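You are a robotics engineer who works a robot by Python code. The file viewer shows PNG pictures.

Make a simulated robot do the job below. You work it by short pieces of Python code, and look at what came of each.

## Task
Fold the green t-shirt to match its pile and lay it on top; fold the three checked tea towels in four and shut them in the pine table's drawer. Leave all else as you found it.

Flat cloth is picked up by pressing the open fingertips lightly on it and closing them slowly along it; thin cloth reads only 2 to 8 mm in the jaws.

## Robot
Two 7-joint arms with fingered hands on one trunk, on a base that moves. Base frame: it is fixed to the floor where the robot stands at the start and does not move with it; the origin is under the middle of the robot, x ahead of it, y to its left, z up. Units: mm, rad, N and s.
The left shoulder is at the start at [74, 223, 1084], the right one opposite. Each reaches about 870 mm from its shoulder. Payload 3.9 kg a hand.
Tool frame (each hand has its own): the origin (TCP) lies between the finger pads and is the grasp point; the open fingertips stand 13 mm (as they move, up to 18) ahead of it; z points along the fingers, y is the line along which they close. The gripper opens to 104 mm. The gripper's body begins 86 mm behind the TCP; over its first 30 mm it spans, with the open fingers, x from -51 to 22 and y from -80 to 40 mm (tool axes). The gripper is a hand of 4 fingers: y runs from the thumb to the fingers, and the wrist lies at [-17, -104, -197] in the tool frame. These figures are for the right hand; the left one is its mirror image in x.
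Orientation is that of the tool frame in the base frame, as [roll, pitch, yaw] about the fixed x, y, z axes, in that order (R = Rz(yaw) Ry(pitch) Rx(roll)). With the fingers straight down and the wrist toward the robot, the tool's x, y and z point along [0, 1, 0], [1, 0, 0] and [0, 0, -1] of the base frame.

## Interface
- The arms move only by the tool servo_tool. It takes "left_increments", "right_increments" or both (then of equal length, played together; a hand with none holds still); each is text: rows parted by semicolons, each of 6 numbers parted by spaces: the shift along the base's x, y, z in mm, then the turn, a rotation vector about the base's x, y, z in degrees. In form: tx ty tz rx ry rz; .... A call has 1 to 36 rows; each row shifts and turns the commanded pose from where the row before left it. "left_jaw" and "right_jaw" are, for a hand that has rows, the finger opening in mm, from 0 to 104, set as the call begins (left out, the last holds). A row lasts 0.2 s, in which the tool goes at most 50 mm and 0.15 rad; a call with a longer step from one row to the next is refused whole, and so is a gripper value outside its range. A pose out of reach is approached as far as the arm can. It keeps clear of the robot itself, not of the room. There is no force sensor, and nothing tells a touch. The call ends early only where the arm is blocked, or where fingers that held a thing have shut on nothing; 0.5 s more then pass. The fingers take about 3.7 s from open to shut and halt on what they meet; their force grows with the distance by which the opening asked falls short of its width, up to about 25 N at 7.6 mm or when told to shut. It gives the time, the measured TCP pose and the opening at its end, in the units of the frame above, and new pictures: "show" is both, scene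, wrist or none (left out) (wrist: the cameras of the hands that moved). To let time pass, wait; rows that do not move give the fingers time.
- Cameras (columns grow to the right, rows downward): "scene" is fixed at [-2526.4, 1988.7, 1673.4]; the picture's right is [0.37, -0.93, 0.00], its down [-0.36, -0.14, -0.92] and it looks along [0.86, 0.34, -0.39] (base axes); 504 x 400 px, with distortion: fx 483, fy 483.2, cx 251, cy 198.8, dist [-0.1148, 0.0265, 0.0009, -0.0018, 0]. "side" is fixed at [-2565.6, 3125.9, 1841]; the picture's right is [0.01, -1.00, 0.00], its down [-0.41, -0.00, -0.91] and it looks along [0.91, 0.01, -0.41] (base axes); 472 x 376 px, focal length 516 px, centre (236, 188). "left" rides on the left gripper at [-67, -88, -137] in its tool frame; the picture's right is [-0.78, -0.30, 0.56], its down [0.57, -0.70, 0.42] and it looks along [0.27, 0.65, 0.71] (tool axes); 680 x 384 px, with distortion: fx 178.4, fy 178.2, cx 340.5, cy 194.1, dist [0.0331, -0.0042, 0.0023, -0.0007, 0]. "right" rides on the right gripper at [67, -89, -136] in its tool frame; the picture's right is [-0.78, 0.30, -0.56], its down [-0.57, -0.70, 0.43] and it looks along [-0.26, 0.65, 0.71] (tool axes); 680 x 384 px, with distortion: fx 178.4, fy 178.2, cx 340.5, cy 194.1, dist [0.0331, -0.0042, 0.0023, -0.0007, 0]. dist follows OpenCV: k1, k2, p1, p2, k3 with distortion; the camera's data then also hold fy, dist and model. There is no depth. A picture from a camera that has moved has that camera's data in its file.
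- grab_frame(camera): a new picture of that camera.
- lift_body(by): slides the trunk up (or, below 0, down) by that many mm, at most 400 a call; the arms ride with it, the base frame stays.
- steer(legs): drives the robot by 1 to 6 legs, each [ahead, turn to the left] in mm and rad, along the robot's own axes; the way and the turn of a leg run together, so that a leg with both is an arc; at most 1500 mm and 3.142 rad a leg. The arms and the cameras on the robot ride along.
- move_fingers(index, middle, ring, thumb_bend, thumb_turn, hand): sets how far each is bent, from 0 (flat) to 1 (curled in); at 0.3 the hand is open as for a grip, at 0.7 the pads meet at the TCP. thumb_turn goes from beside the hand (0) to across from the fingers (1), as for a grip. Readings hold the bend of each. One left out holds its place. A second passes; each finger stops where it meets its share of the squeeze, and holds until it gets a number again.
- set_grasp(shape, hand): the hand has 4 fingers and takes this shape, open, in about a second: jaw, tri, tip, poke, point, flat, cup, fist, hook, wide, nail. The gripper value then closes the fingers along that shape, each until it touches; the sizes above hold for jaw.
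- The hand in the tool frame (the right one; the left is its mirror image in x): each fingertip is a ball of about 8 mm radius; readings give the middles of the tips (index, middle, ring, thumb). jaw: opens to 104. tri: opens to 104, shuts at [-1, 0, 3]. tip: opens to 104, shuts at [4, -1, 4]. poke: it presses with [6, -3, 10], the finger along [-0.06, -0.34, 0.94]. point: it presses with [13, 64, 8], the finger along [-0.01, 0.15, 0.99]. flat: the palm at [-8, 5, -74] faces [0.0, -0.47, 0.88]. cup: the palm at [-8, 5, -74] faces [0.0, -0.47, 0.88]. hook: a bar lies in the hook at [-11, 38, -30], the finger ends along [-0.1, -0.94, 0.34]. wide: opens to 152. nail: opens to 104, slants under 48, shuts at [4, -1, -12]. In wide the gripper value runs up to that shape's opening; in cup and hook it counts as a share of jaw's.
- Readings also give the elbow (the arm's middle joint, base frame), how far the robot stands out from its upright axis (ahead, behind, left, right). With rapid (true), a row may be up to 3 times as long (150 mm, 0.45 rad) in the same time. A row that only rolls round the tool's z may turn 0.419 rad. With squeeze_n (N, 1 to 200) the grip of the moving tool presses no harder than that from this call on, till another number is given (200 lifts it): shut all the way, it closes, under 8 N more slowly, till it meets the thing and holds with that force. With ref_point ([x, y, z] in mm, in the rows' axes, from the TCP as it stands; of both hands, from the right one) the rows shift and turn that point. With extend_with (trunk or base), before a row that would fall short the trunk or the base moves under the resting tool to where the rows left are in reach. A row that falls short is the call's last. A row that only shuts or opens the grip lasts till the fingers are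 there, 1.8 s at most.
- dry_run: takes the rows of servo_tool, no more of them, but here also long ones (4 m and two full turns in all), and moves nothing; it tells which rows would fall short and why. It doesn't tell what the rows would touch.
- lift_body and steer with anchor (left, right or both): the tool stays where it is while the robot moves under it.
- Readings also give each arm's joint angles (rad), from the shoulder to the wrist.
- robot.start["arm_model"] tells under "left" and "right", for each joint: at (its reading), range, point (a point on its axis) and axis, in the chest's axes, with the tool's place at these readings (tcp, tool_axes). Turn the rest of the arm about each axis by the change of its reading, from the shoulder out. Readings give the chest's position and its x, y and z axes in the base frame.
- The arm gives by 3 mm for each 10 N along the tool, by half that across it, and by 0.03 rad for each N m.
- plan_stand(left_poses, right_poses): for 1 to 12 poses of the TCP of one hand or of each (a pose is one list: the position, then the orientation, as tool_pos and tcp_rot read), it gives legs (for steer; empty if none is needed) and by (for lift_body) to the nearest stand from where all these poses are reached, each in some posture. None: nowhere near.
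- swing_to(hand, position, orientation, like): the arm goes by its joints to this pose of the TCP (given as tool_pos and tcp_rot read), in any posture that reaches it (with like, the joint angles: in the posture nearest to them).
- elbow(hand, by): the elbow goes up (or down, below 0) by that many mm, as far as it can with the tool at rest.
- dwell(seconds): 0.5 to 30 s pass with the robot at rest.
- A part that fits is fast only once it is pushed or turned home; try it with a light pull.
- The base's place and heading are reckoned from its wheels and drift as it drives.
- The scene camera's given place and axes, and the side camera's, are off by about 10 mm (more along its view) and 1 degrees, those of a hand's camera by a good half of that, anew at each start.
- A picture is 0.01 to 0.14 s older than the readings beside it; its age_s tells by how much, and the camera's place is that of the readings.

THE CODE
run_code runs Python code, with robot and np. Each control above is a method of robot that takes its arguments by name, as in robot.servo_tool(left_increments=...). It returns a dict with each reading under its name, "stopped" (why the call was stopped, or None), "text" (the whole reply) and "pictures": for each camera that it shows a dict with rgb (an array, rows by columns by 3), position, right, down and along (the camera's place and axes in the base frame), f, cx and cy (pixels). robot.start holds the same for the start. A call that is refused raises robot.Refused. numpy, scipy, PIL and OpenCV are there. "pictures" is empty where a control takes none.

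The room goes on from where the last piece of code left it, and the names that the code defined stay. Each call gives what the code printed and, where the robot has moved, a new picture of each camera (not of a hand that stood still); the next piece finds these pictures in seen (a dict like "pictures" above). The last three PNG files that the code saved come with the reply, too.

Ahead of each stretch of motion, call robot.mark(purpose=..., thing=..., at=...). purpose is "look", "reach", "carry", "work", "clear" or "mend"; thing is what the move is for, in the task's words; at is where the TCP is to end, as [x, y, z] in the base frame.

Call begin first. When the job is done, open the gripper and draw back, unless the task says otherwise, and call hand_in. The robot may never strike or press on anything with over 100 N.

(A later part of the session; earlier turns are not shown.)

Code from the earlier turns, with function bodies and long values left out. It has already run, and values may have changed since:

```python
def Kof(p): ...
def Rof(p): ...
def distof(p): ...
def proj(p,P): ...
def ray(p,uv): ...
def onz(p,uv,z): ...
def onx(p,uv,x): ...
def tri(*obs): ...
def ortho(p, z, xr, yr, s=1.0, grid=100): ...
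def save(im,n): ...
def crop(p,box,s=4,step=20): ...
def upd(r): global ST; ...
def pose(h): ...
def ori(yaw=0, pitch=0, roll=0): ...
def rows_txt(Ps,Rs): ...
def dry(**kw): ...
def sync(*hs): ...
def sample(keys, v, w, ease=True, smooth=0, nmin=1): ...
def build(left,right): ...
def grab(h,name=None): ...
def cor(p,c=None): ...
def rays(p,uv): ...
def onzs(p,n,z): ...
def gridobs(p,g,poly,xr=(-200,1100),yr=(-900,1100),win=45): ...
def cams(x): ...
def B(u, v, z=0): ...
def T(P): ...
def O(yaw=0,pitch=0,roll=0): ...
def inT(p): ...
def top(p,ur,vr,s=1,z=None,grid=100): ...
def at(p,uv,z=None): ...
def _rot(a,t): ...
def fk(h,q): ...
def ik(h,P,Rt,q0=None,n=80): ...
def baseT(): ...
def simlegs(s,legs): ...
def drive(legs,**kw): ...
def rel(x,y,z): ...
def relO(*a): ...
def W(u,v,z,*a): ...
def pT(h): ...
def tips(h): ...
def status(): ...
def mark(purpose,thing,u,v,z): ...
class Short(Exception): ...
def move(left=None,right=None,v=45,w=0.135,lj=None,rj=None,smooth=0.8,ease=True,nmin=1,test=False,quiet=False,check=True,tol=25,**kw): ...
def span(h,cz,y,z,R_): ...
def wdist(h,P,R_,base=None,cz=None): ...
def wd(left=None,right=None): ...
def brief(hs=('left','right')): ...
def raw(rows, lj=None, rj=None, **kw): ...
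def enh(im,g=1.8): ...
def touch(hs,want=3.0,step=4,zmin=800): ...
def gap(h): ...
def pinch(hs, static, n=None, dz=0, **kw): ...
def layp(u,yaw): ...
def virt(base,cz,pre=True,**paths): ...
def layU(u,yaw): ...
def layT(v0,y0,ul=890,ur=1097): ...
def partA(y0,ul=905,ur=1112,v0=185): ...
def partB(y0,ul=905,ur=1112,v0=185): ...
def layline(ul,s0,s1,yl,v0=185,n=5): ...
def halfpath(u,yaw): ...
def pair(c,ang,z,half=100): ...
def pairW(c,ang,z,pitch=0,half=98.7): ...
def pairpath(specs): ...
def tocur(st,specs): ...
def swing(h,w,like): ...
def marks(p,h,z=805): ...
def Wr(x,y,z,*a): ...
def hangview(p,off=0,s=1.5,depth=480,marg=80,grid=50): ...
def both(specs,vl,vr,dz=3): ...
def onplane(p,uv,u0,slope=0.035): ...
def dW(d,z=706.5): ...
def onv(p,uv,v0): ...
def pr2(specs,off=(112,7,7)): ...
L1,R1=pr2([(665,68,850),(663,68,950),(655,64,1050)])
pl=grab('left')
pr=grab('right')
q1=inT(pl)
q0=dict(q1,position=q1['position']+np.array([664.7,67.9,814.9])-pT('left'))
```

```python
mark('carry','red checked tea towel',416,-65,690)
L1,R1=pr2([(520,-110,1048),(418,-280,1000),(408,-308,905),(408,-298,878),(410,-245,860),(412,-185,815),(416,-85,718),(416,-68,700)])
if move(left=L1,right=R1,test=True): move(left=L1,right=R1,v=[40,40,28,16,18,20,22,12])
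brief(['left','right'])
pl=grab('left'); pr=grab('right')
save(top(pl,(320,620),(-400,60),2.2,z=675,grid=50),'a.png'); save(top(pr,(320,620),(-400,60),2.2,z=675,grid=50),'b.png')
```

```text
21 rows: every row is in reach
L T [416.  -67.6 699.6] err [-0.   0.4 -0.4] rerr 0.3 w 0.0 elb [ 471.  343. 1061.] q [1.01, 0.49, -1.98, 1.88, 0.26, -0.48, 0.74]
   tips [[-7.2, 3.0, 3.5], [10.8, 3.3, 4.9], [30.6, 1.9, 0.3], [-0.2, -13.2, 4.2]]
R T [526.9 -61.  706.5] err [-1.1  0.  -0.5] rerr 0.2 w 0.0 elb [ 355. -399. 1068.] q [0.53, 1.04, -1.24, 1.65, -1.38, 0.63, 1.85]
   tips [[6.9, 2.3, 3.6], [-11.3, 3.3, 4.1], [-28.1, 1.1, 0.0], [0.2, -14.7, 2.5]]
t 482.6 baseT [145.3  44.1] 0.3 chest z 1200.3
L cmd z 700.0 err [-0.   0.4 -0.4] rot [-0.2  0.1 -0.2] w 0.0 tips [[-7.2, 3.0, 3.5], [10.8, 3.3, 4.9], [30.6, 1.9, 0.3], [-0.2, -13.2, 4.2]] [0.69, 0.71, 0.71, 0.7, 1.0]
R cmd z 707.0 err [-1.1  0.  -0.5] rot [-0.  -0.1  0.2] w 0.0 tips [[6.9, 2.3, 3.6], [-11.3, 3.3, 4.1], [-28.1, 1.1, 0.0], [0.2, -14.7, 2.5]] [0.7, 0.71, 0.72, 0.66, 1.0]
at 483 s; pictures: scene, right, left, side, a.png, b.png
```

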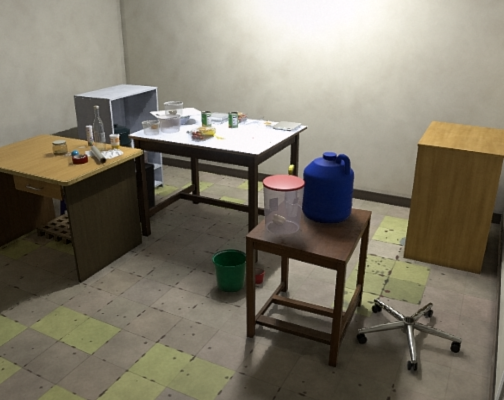

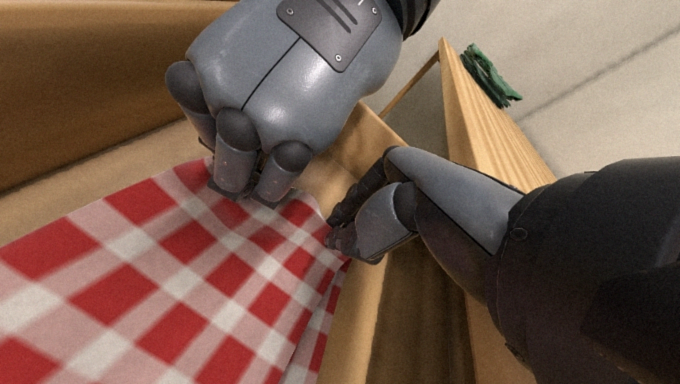

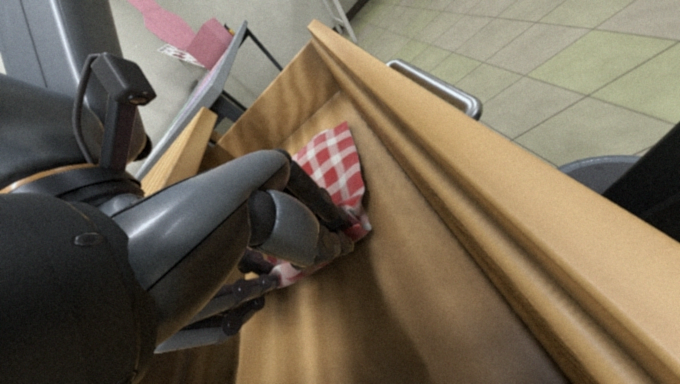

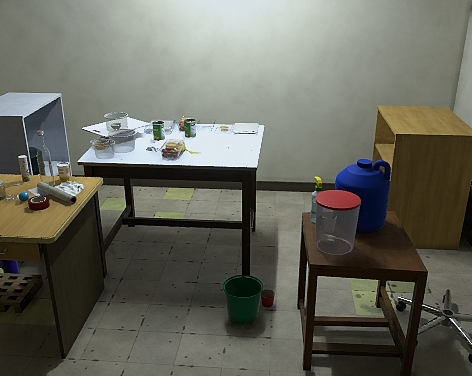

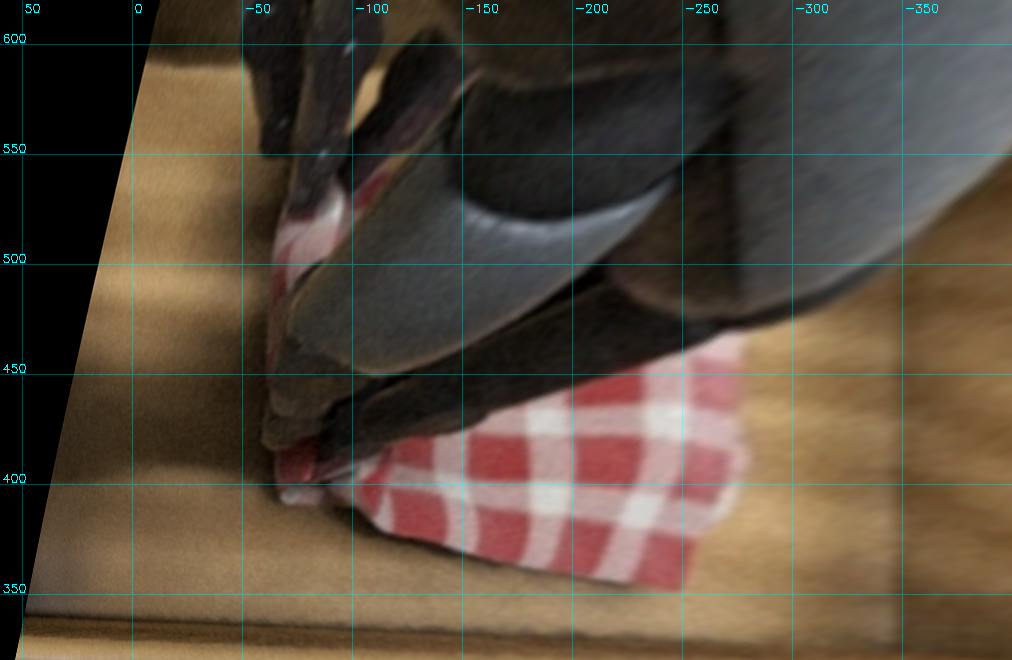

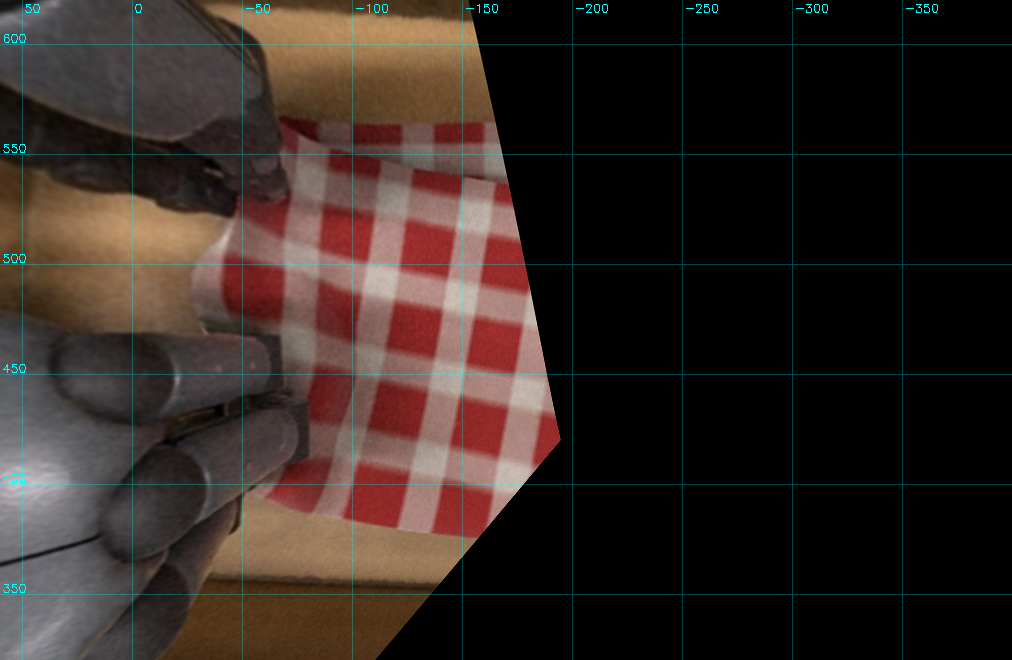

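```python
mark('clear','red checked tea towel',420,-100,850)
raw({'left':[(0,2.5,-2)]*3+[(0,2.5,0)]*3,'right':[(0,2.5,-2)]*3+[(0,2.5,0)]*3},lj=32,rj=32)
L=[W(416,-53,760),W(420,-130,850,-90,0,0)]
Rr=[W(526,-46,767),W(560,-120,900,70,0,0)]
if move(left=L,right=Rr,test=True): move(left=L,right=Rr,v=[20,35])
pl=grab('left'); pr=grab('right')
save(top(pl,(320,620),(-400,60),2.2,z=675,grid=50),'a.png'); save(top(pr,(320,620),(-400,60),2.2,z=675,grid=50),'b.png')
```

```text
7 rows: every row is in reach
L T [ 419.7 -129.6  849.6] err [-0.3  0.4 -0.4] rerr 0.3 w 32.8 elb [ 520.  295. 1166.] q [1.4, 0.44, -1.83, 2.13, 0.62, -0.64, 0.84]
   tips [[-8.6, 23.6, 4.3], [10.7, 24.7, 4.1], [32.0, 23.9, 0.2], [-0.5, -24.9, 3.2]]
R T [ 559.  -120.2  899.7] err [-1.  -0.2 -0.3] rerr 0.3 w 33.9 elb [ 312. -454. 1210.] q [0.68, 1.57, -1.08, 2.08, -1.23, 0.64, 2.31]
   tips [[8.9, 24.1, 3.9], [-10.6, 23.8, 3.3], [-31.9, 23.6, -0.4], [-0.3, -24.6, 1.7]]
t 486.8 baseT [145.3  44.1] 0.3 chest z 1199.8
at 487 s; pictures: scene, right, left, side, a.png, b.png
```

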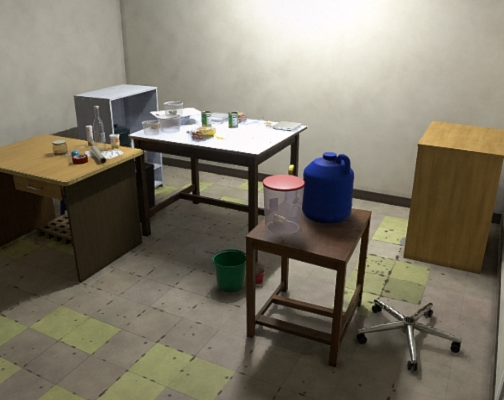

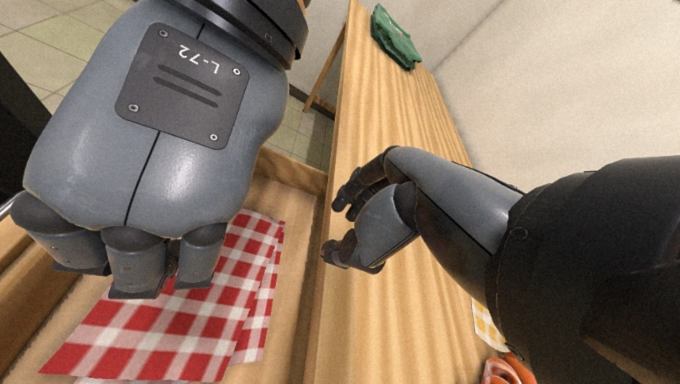

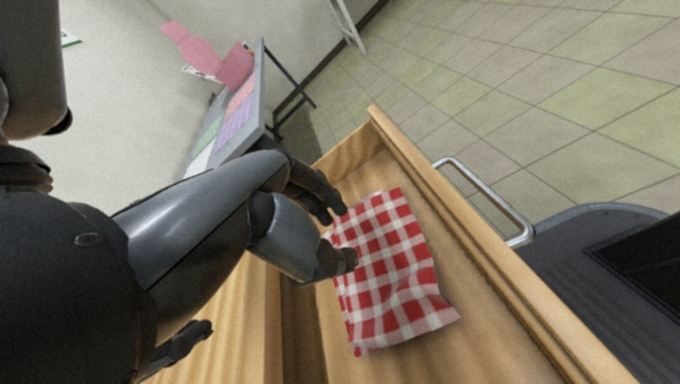

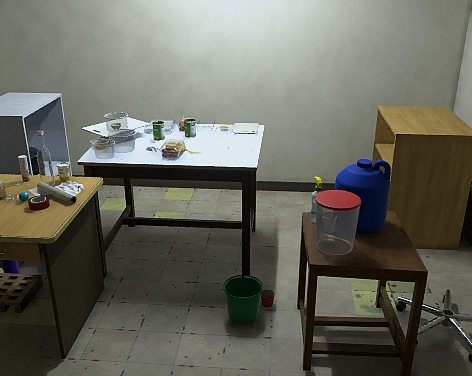

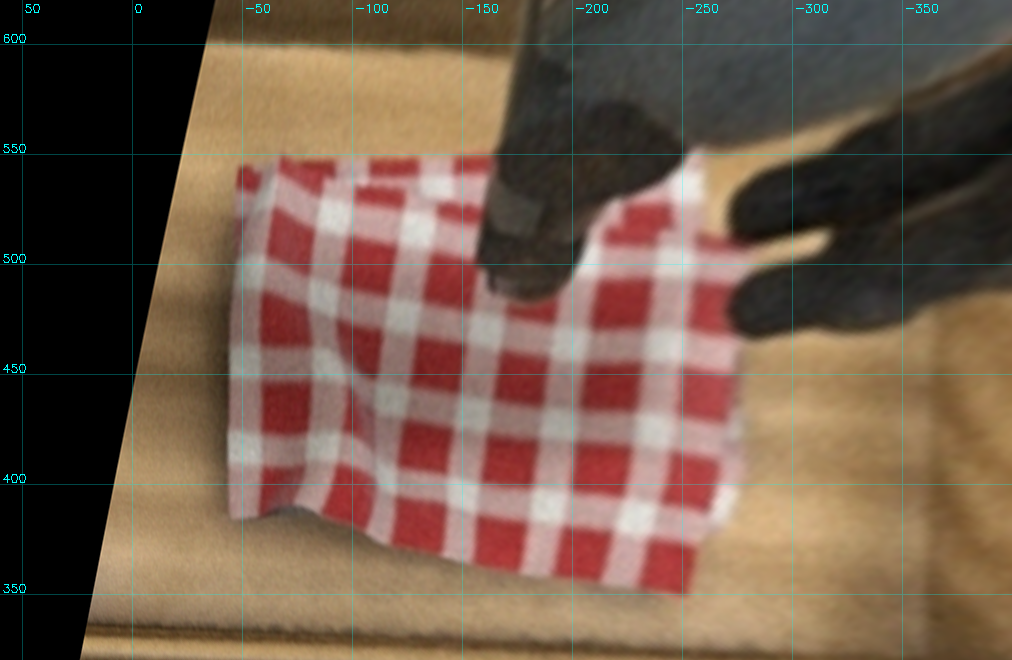

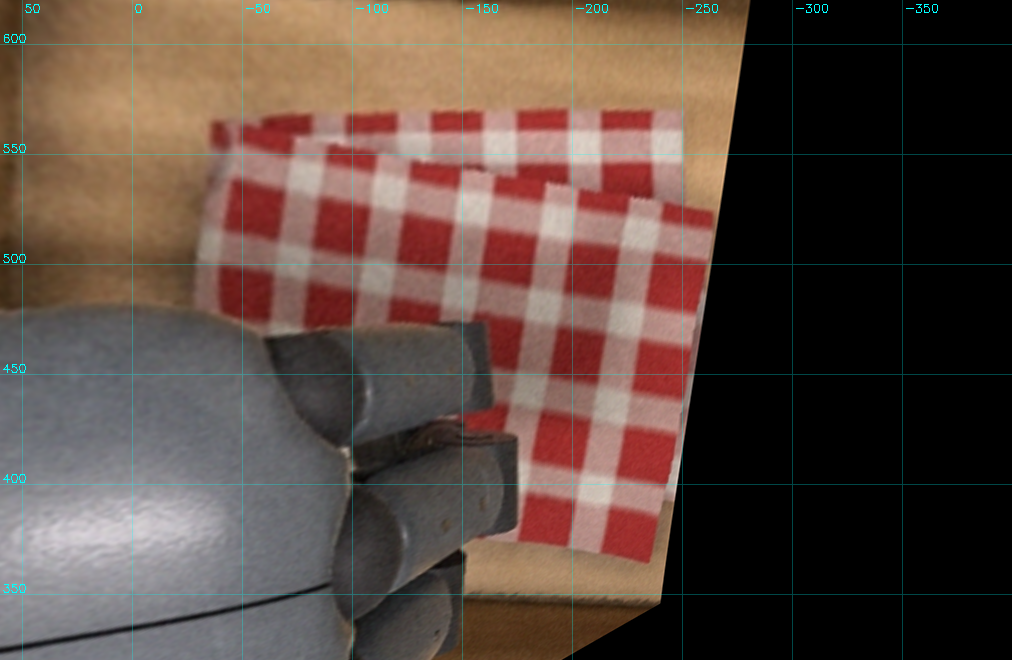

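```python
mark('mend','red checked tea towel',368,-222,680)
L=[W(380,-205,760,-98,0,0),W(368,-222,705)]
if move(left=L+[W(368,-222,672),W(400,-225,730,-85,0,0),W(415,-228,700)],test=True): move(left=L,v=[35,25],lj=34)
pl=grab('left')
save(crop(marks(pl,'left',668),(270,150,450,330),5),'a.png'); print(tips('left'))
save(top(pl,(320,520),(-330,-100),4,z=670,grid=50),'b.png')
```

```text
9 rows: every row is in reach
L T [ 368.1 -221.7  704.6] err [ 0.1  0.3 -0.4] rerr 0.4 w 35.1 elb [ 466.  188. 1054.] q [1.12, -0.04, -1.96, 1.53, 0.58, -0.49, 0.65]
   tips [[-8.8, 24.8, 3.6], [10.8, 25.5, 3.8], [31.9, 24.8, 0.1], [0.1, -26.1, 3.4]]
R T [ 558.7 -119.8  899.2] err [-1.3  0.2 -0.8] rerr 0.3 w 33.9 elb [ 312. -454. 1210.] q [0.68, 1.57, -1.08, 2.08, -1.23, 0.64, 2.31]
   tips [[8.9, 24.1, 3.9], [-10.6, 23.8, 3.3], [-31.9, 23.6, -0.4], [-0.3, -24.6, 1.7]]
t 488.7 baseT [145.3  44.1] 0.3 chest z 1199.2
[[ 355.8 -245.   701.2]
 [ 375.1 -248.5  700.9]
 [ 396.1 -250.7  704.6]
 [ 371.8 -195.9  701.1]]
at 489 s; pictures: scene, left, side, a.png, b.png
```

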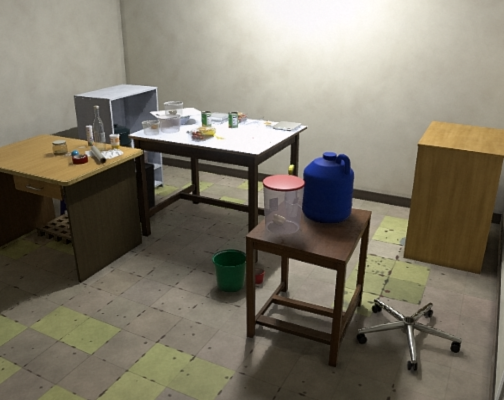

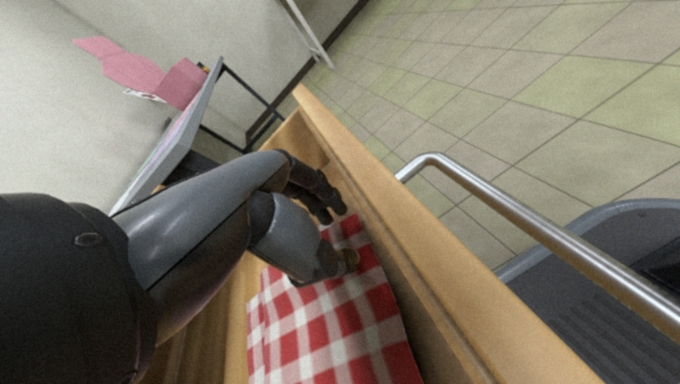

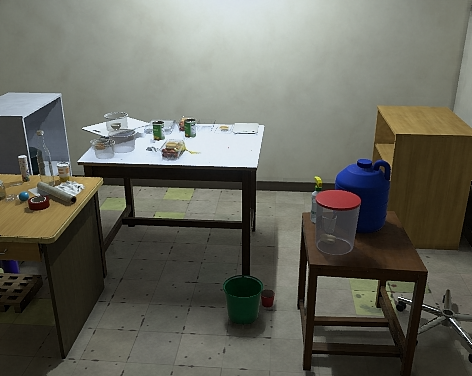

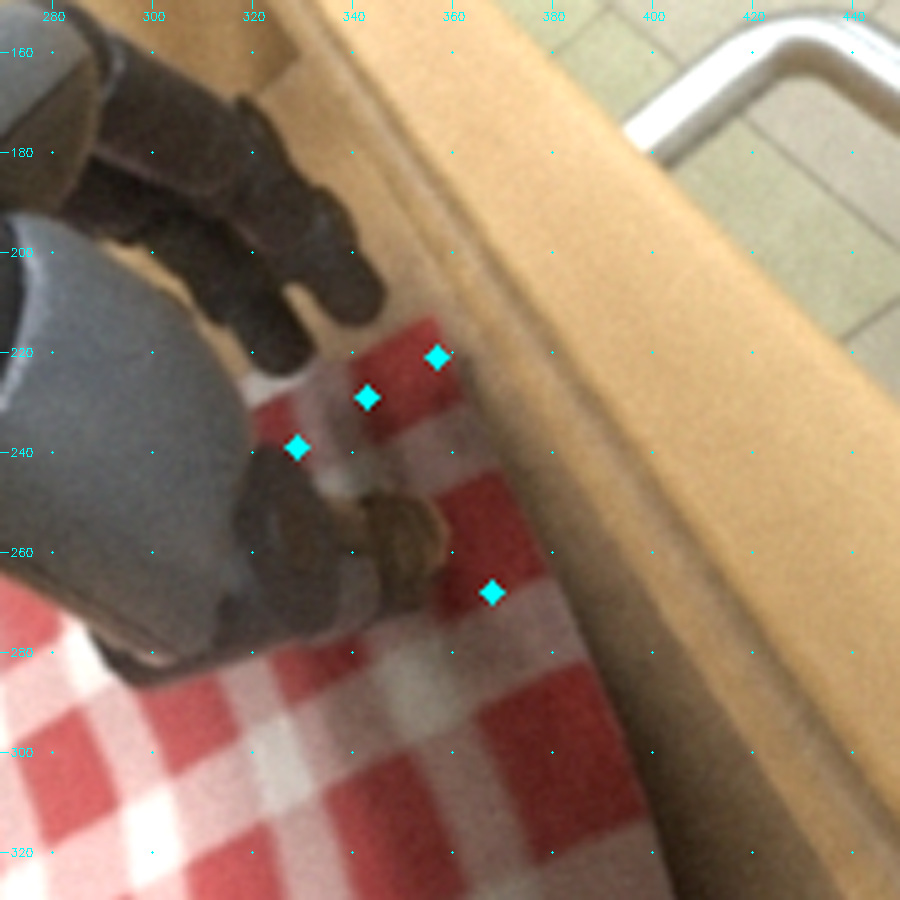

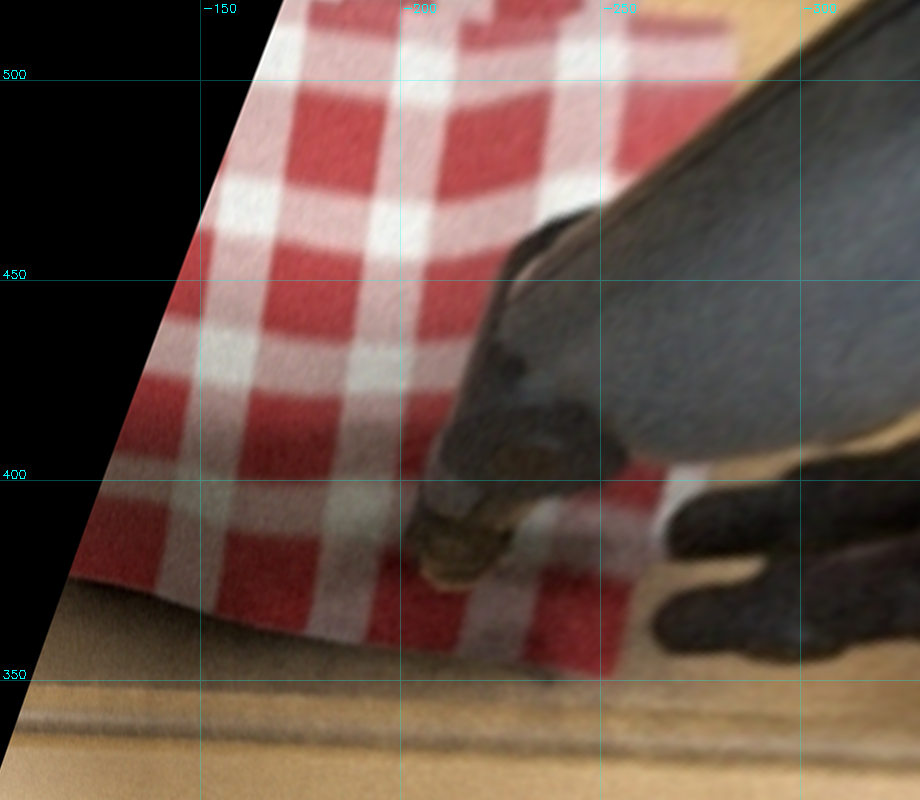

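```python
move(left=[W(368,-223,684)],v=12,quiet=True)
touch(['left'],want=3.5,zmin=655)
pinch(['left'],static='fingers')
pl=grab('left'); print(pT('left'))
save(crop(dict(pl,rgb=enh(pl['rgb'],0.7)),(230,150,450,384),4),'a.png')
```

```text
L cmd z 673.4 err [-0.1 -0.3  4.3] rot [-0.8  0.2 -0. ] w 31.3 tips [[-8.9, 23.4, 4.0], [11.4, 24.1, 4.1], [31.9, 24.8, 0.1], [0.1, -26.1, 3.4]] [0.57, 0.58, 0.57, 0.58, 1.0]
L cmd z 673.4 err [-0.2  0.3  3.8] rot [-0.5 -0.1 -0.1] w 0.0 tips [[-8.0, 2.8, 3.5], [10.7, 4.8, 3.1], [29.6, 2.3, 1.6], [1.0, -12.7, 2.4]] [0.71, 0.71, 0.71, 0.67, 1.0]
gap {'left': (15.5, 17.5)}
[ 365.4 -239.3  677.2]
at 494 s; pictures: scene, left, side, a.png
```

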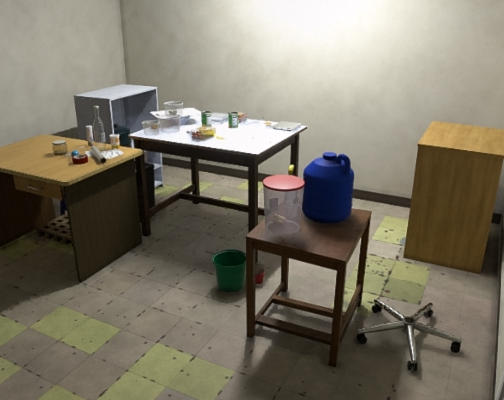

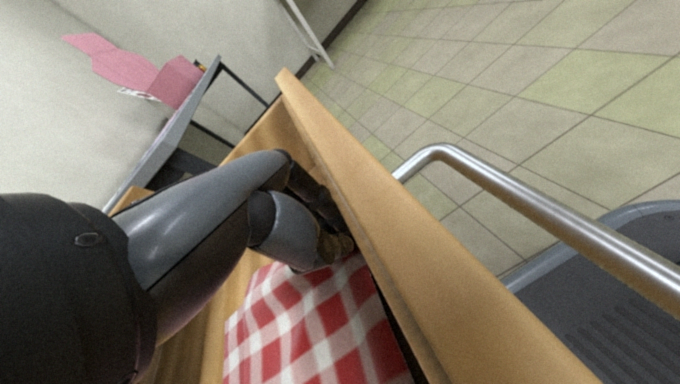

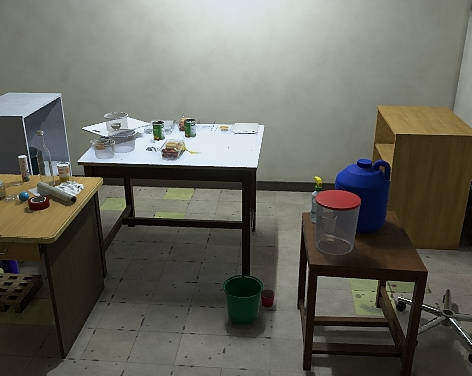

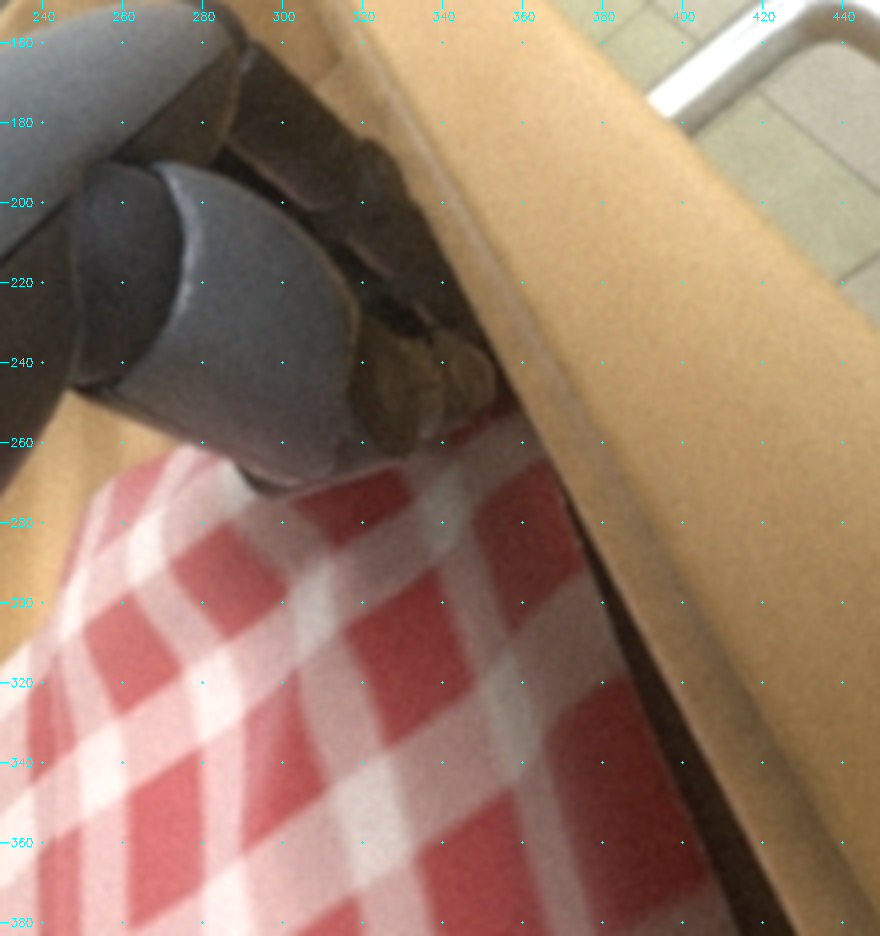

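```python
mark('mend','red checked tea towel',402,-231,692)
move(left=[W(368,-235,705),W(388,-228,730,-92,0,0),W(414,-228,720,-85,0,0),W(404,-232,694,-87,0,0)],v=12)
pl=grab('left'); pr=grab('right')
save(top(pl,(320,620),(-400,60),2.2,z=675,grid=50),'a.png'); save(top(pr,(320,620),(-400,60),2.2,z=675,grid=50),'b.png')
```

```text
L T [ 404.6 -231.2  694.2] err [0.6 0.8 0.2] rerr 0.3 w 0.0 elb [402. 213. 977.] q [0.72, -0.03, -1.68, 1.42, 0.47, -0.72, 0.37]
   tips [[-8.0, 2.8, 3.5], [11.4, 4.8, 4.4], [29.6, 0.6, 0.2], [1.9, -12.0, 2.5]]
R T [ 558.8 -119.8  899.4] err [-1.2  0.2 -0.6] rerr 0.3 w 33.9 elb [ 313. -454. 1210.] q [0.68, 1.57, -1.08, 2.08, -1.23, 0.64, 2.31]
   tips [[8.9, 24.1, 3.9], [-10.6, 23.8, 3.3], [-31.9, 23.6, -0.4], [-0.3, -24.6, 1.7]]
t 496.3 baseT [145.3  44.1] 0.3 chest z 1199.7
at 496 s; pictures: scene, left, side, a.png, b.png
```

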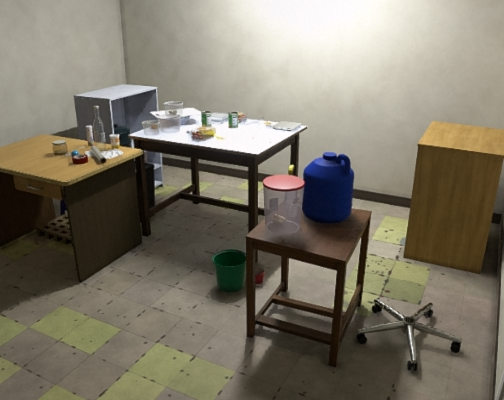

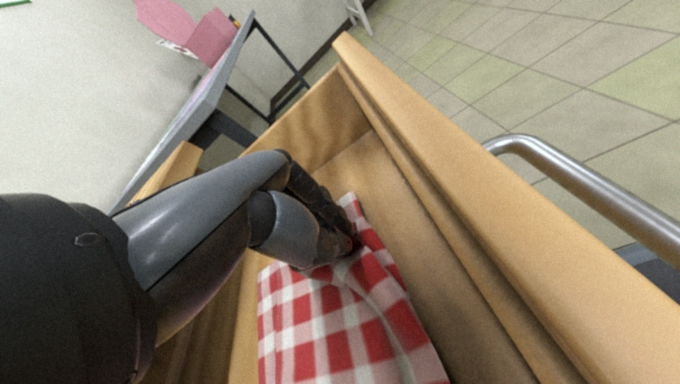

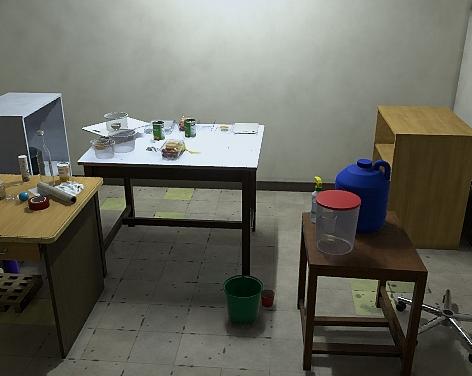

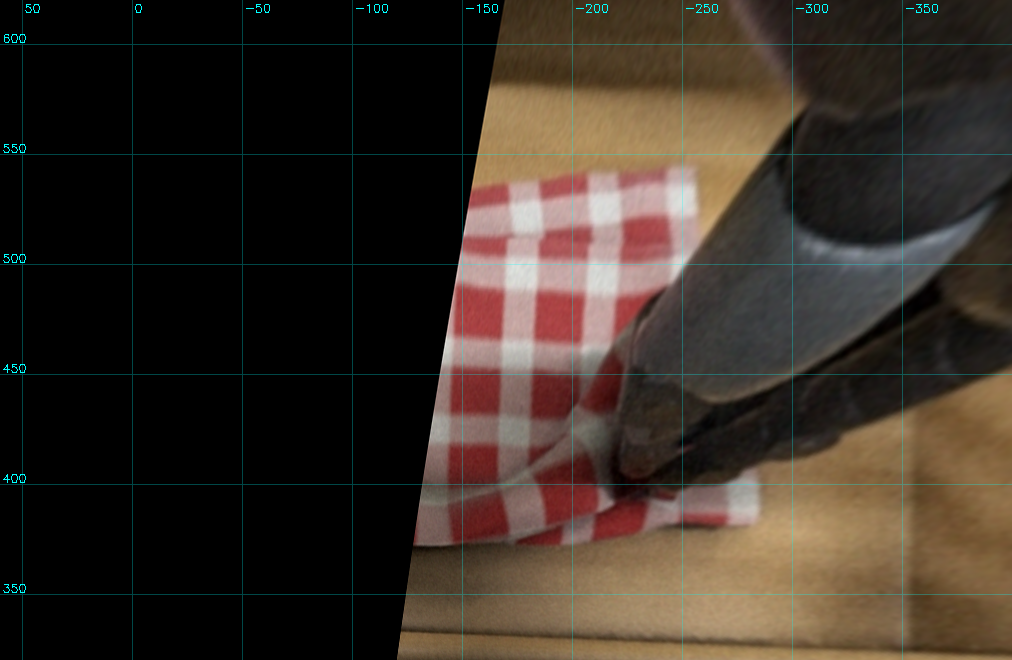

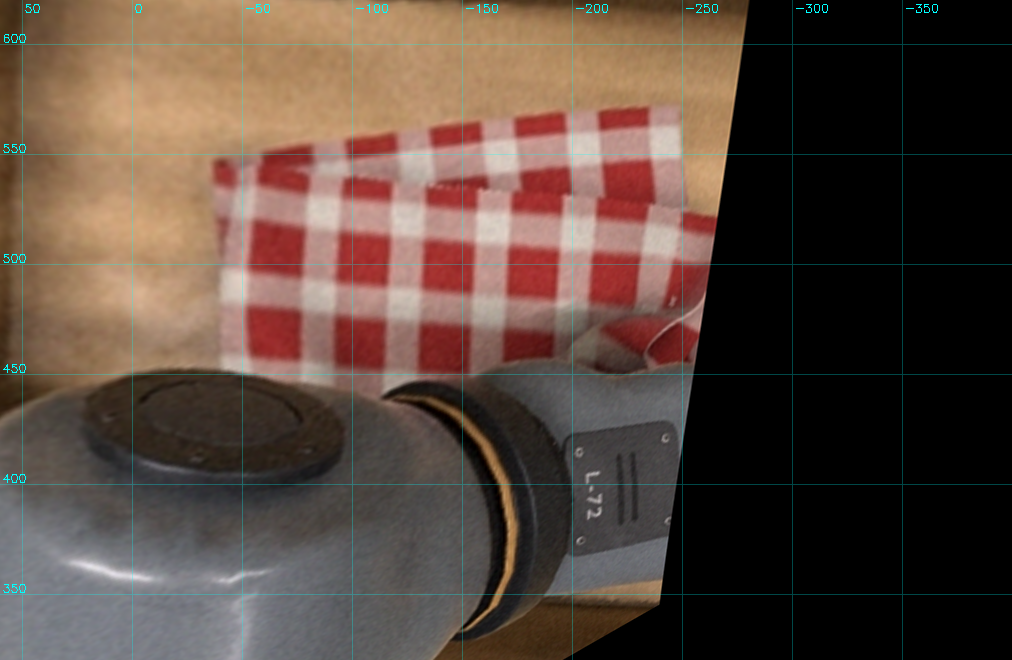

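```python
sync('right')
mark('mend','red checked tea towel',512,-252,685)
Rr=[W(525,-215,830,90,0,0),W(514,-250,760),W(514,-252,712)]
if move(right=Rr+[W(514,-252,682)],test=True): move(right=Rr,v=[40,30,20],rj=24)
pl=grab('left'); pr=grab('right')
save(crop(marks(pr,'right',670),(230,150,410,330),5),'a.png'); print(tips('right'))
save(top(pr,(420,620),(-330,-100),4,z=672,grid=50),'b.png')
```

```text
8 rows: every row is in reach
L T [ 404.8 -231.2  694.4] err [0.8 0.8 0.4] rerr 0.4 w 0.0 elb [401. 214. 977.] q [0.72, -0.03, -1.67, 1.42, 0.47, -0.72, 0.37]
   tips [[-8.0, 2.8, 3.5], [11.4, 4.8, 4.4], [29.6, 0.6, 0.2], [1.9, -12.0, 2.5]]
R T [ 514.9 -251.4  712. ] err [0.9 0.6 0. ] rerr 0.4 w 23.2 elb [ 284. -451. 1128.] q [0.29, 1.38, -1.12, 1.58, -0.87, 0.76, 1.18]
   tips [[8.4, 19.7, 4.5], [-10.7, 18.8, 3.8], [-30.6, 19.2, -0.5], [0.0, -19.8, 3.6]]
t 499.3 baseT [145.3  44.1] 0.3 chest z 1199.7
[[ 506.6 -231.7  707.5]
 [ 525.7 -232.6  708.3]
 [ 545.5 -232.2  712.8]
 [ 515.  -271.2  708.3]]
at 499 s; pictures: scene, right, side, a.png, b.png
```

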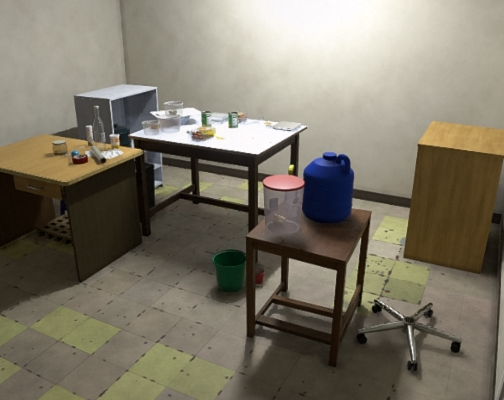

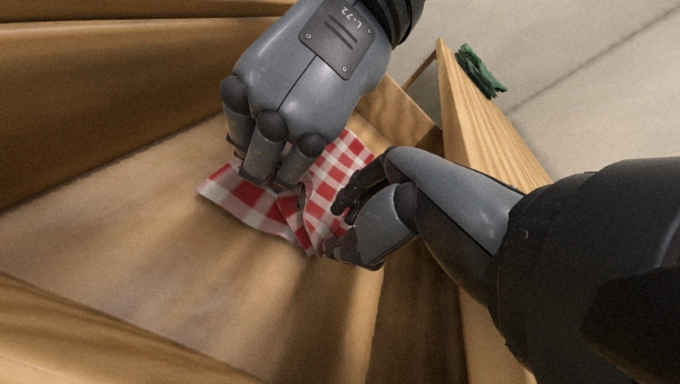

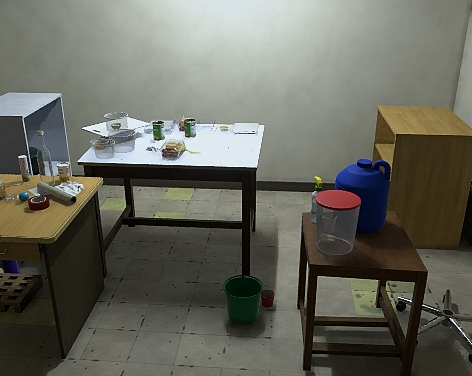

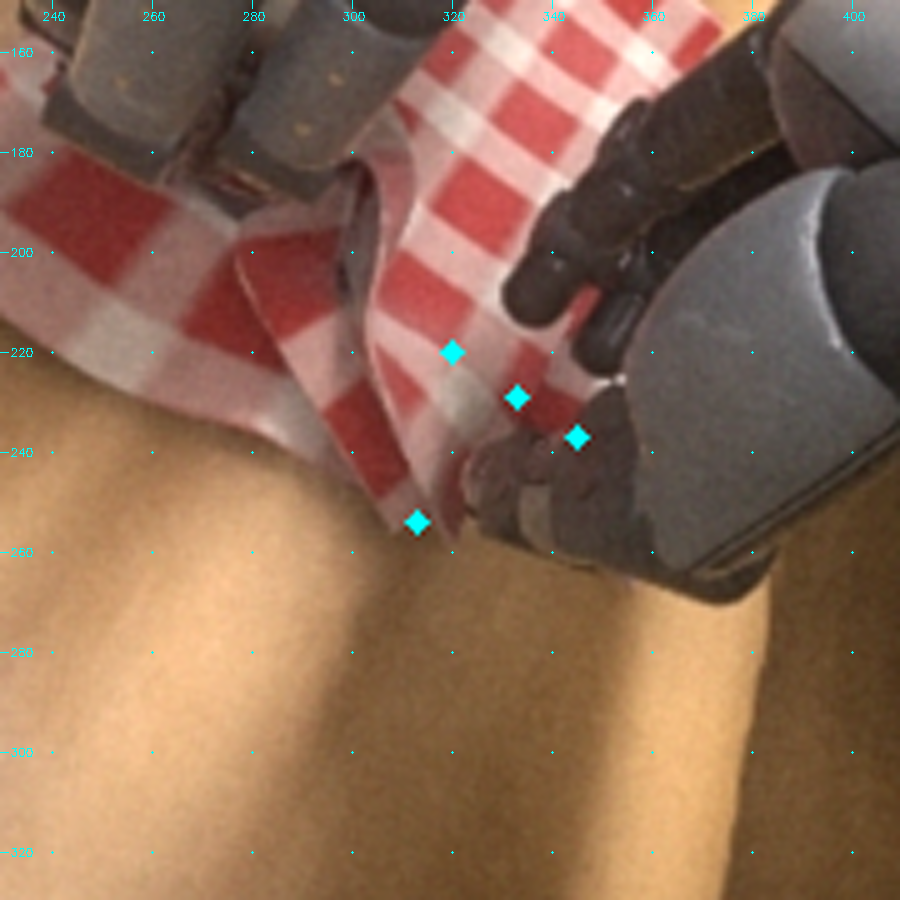

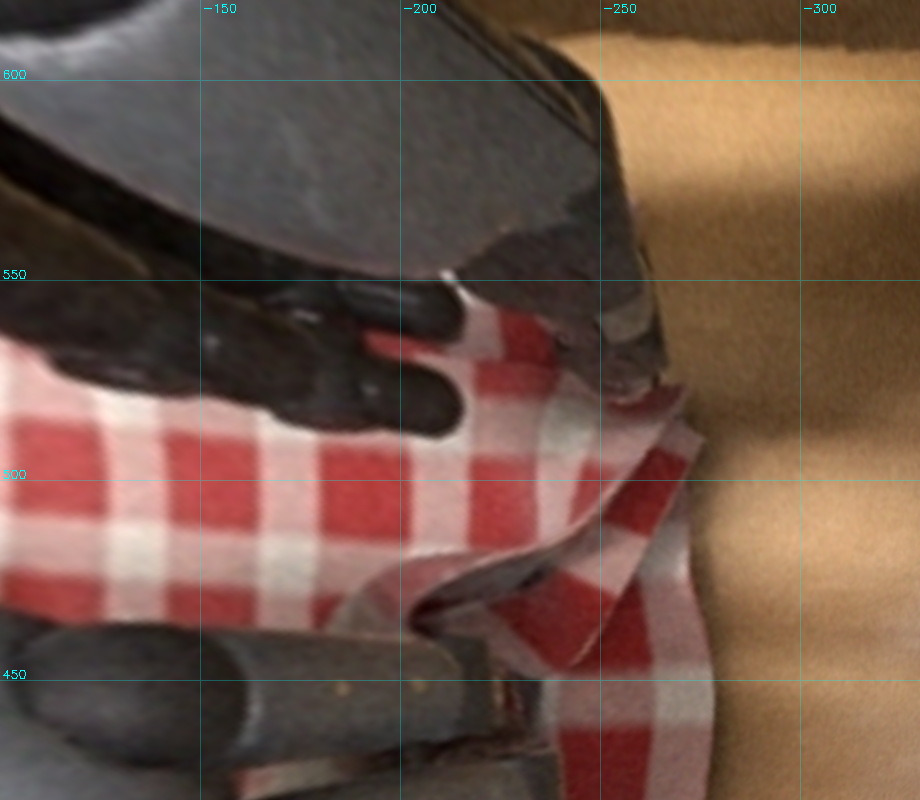

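```python
mark('mend','red checked tea towel',385,-110,848)
L=[W(402,-225,725),W(400,-210,768),W(393,-165,822),W(386,-112,848,-84,0,0)]
Rr=[W(516,-262,790),W(525,-280,850),W(540,-290,875),W(545,-290,880)]
if move(left=L,right=Rr,test=True): move(left=L,right=Rr,v=[40,30,20,20])
pl=grab('left'); pr=grab('right')
save(top(pr,(320,620),(-330,60),2.4,z=670,grid=50),'a.png'); save(crop(dict(pr,rgb=enh(pr['rgb'],0.7)),(130,80,400,320),4),'b.png'); save(crop(dict(pl,rgb=enh(pl['rgb'],0.7)),(230,130,480,384),4),'c.png')
```

```text
8 rows: every row is in reach
L T [ 386.7 -111.4  848.1] err [0.7 0.6 0.1] rerr 0.3 w 0.0 elb [ 433.  341. 1010.] q [0.77, 0.44, -1.54, 2.25, 0.45, -1.1, 0.51]
   tips [[-8.0, 2.8, 3.5], [11.4, 4.8, 4.4], [29.6, 0.6, 0.2], [1.9, -12.0, 2.5]]
R T [ 545.9 -289.6  880.4] err [0.9 0.4 0.4] rerr 0.5 w 23.2 elb [ 264. -462. 1238.] q [0.35, 1.75, -0.95, 1.78, -0.7, 0.98, 1.28]
   tips [[8.4, 19.7, 4.5], [-10.7, 18.8, 3.8], [-30.6, 19.2, -0.5], [0.0, -19.8, 3.6]]
t 502.3 baseT [145.3  44.1] 0.3 chest z 1199.6
at 502 s; pictures: scene, right, left, side, a.png, b.png, c.png
```

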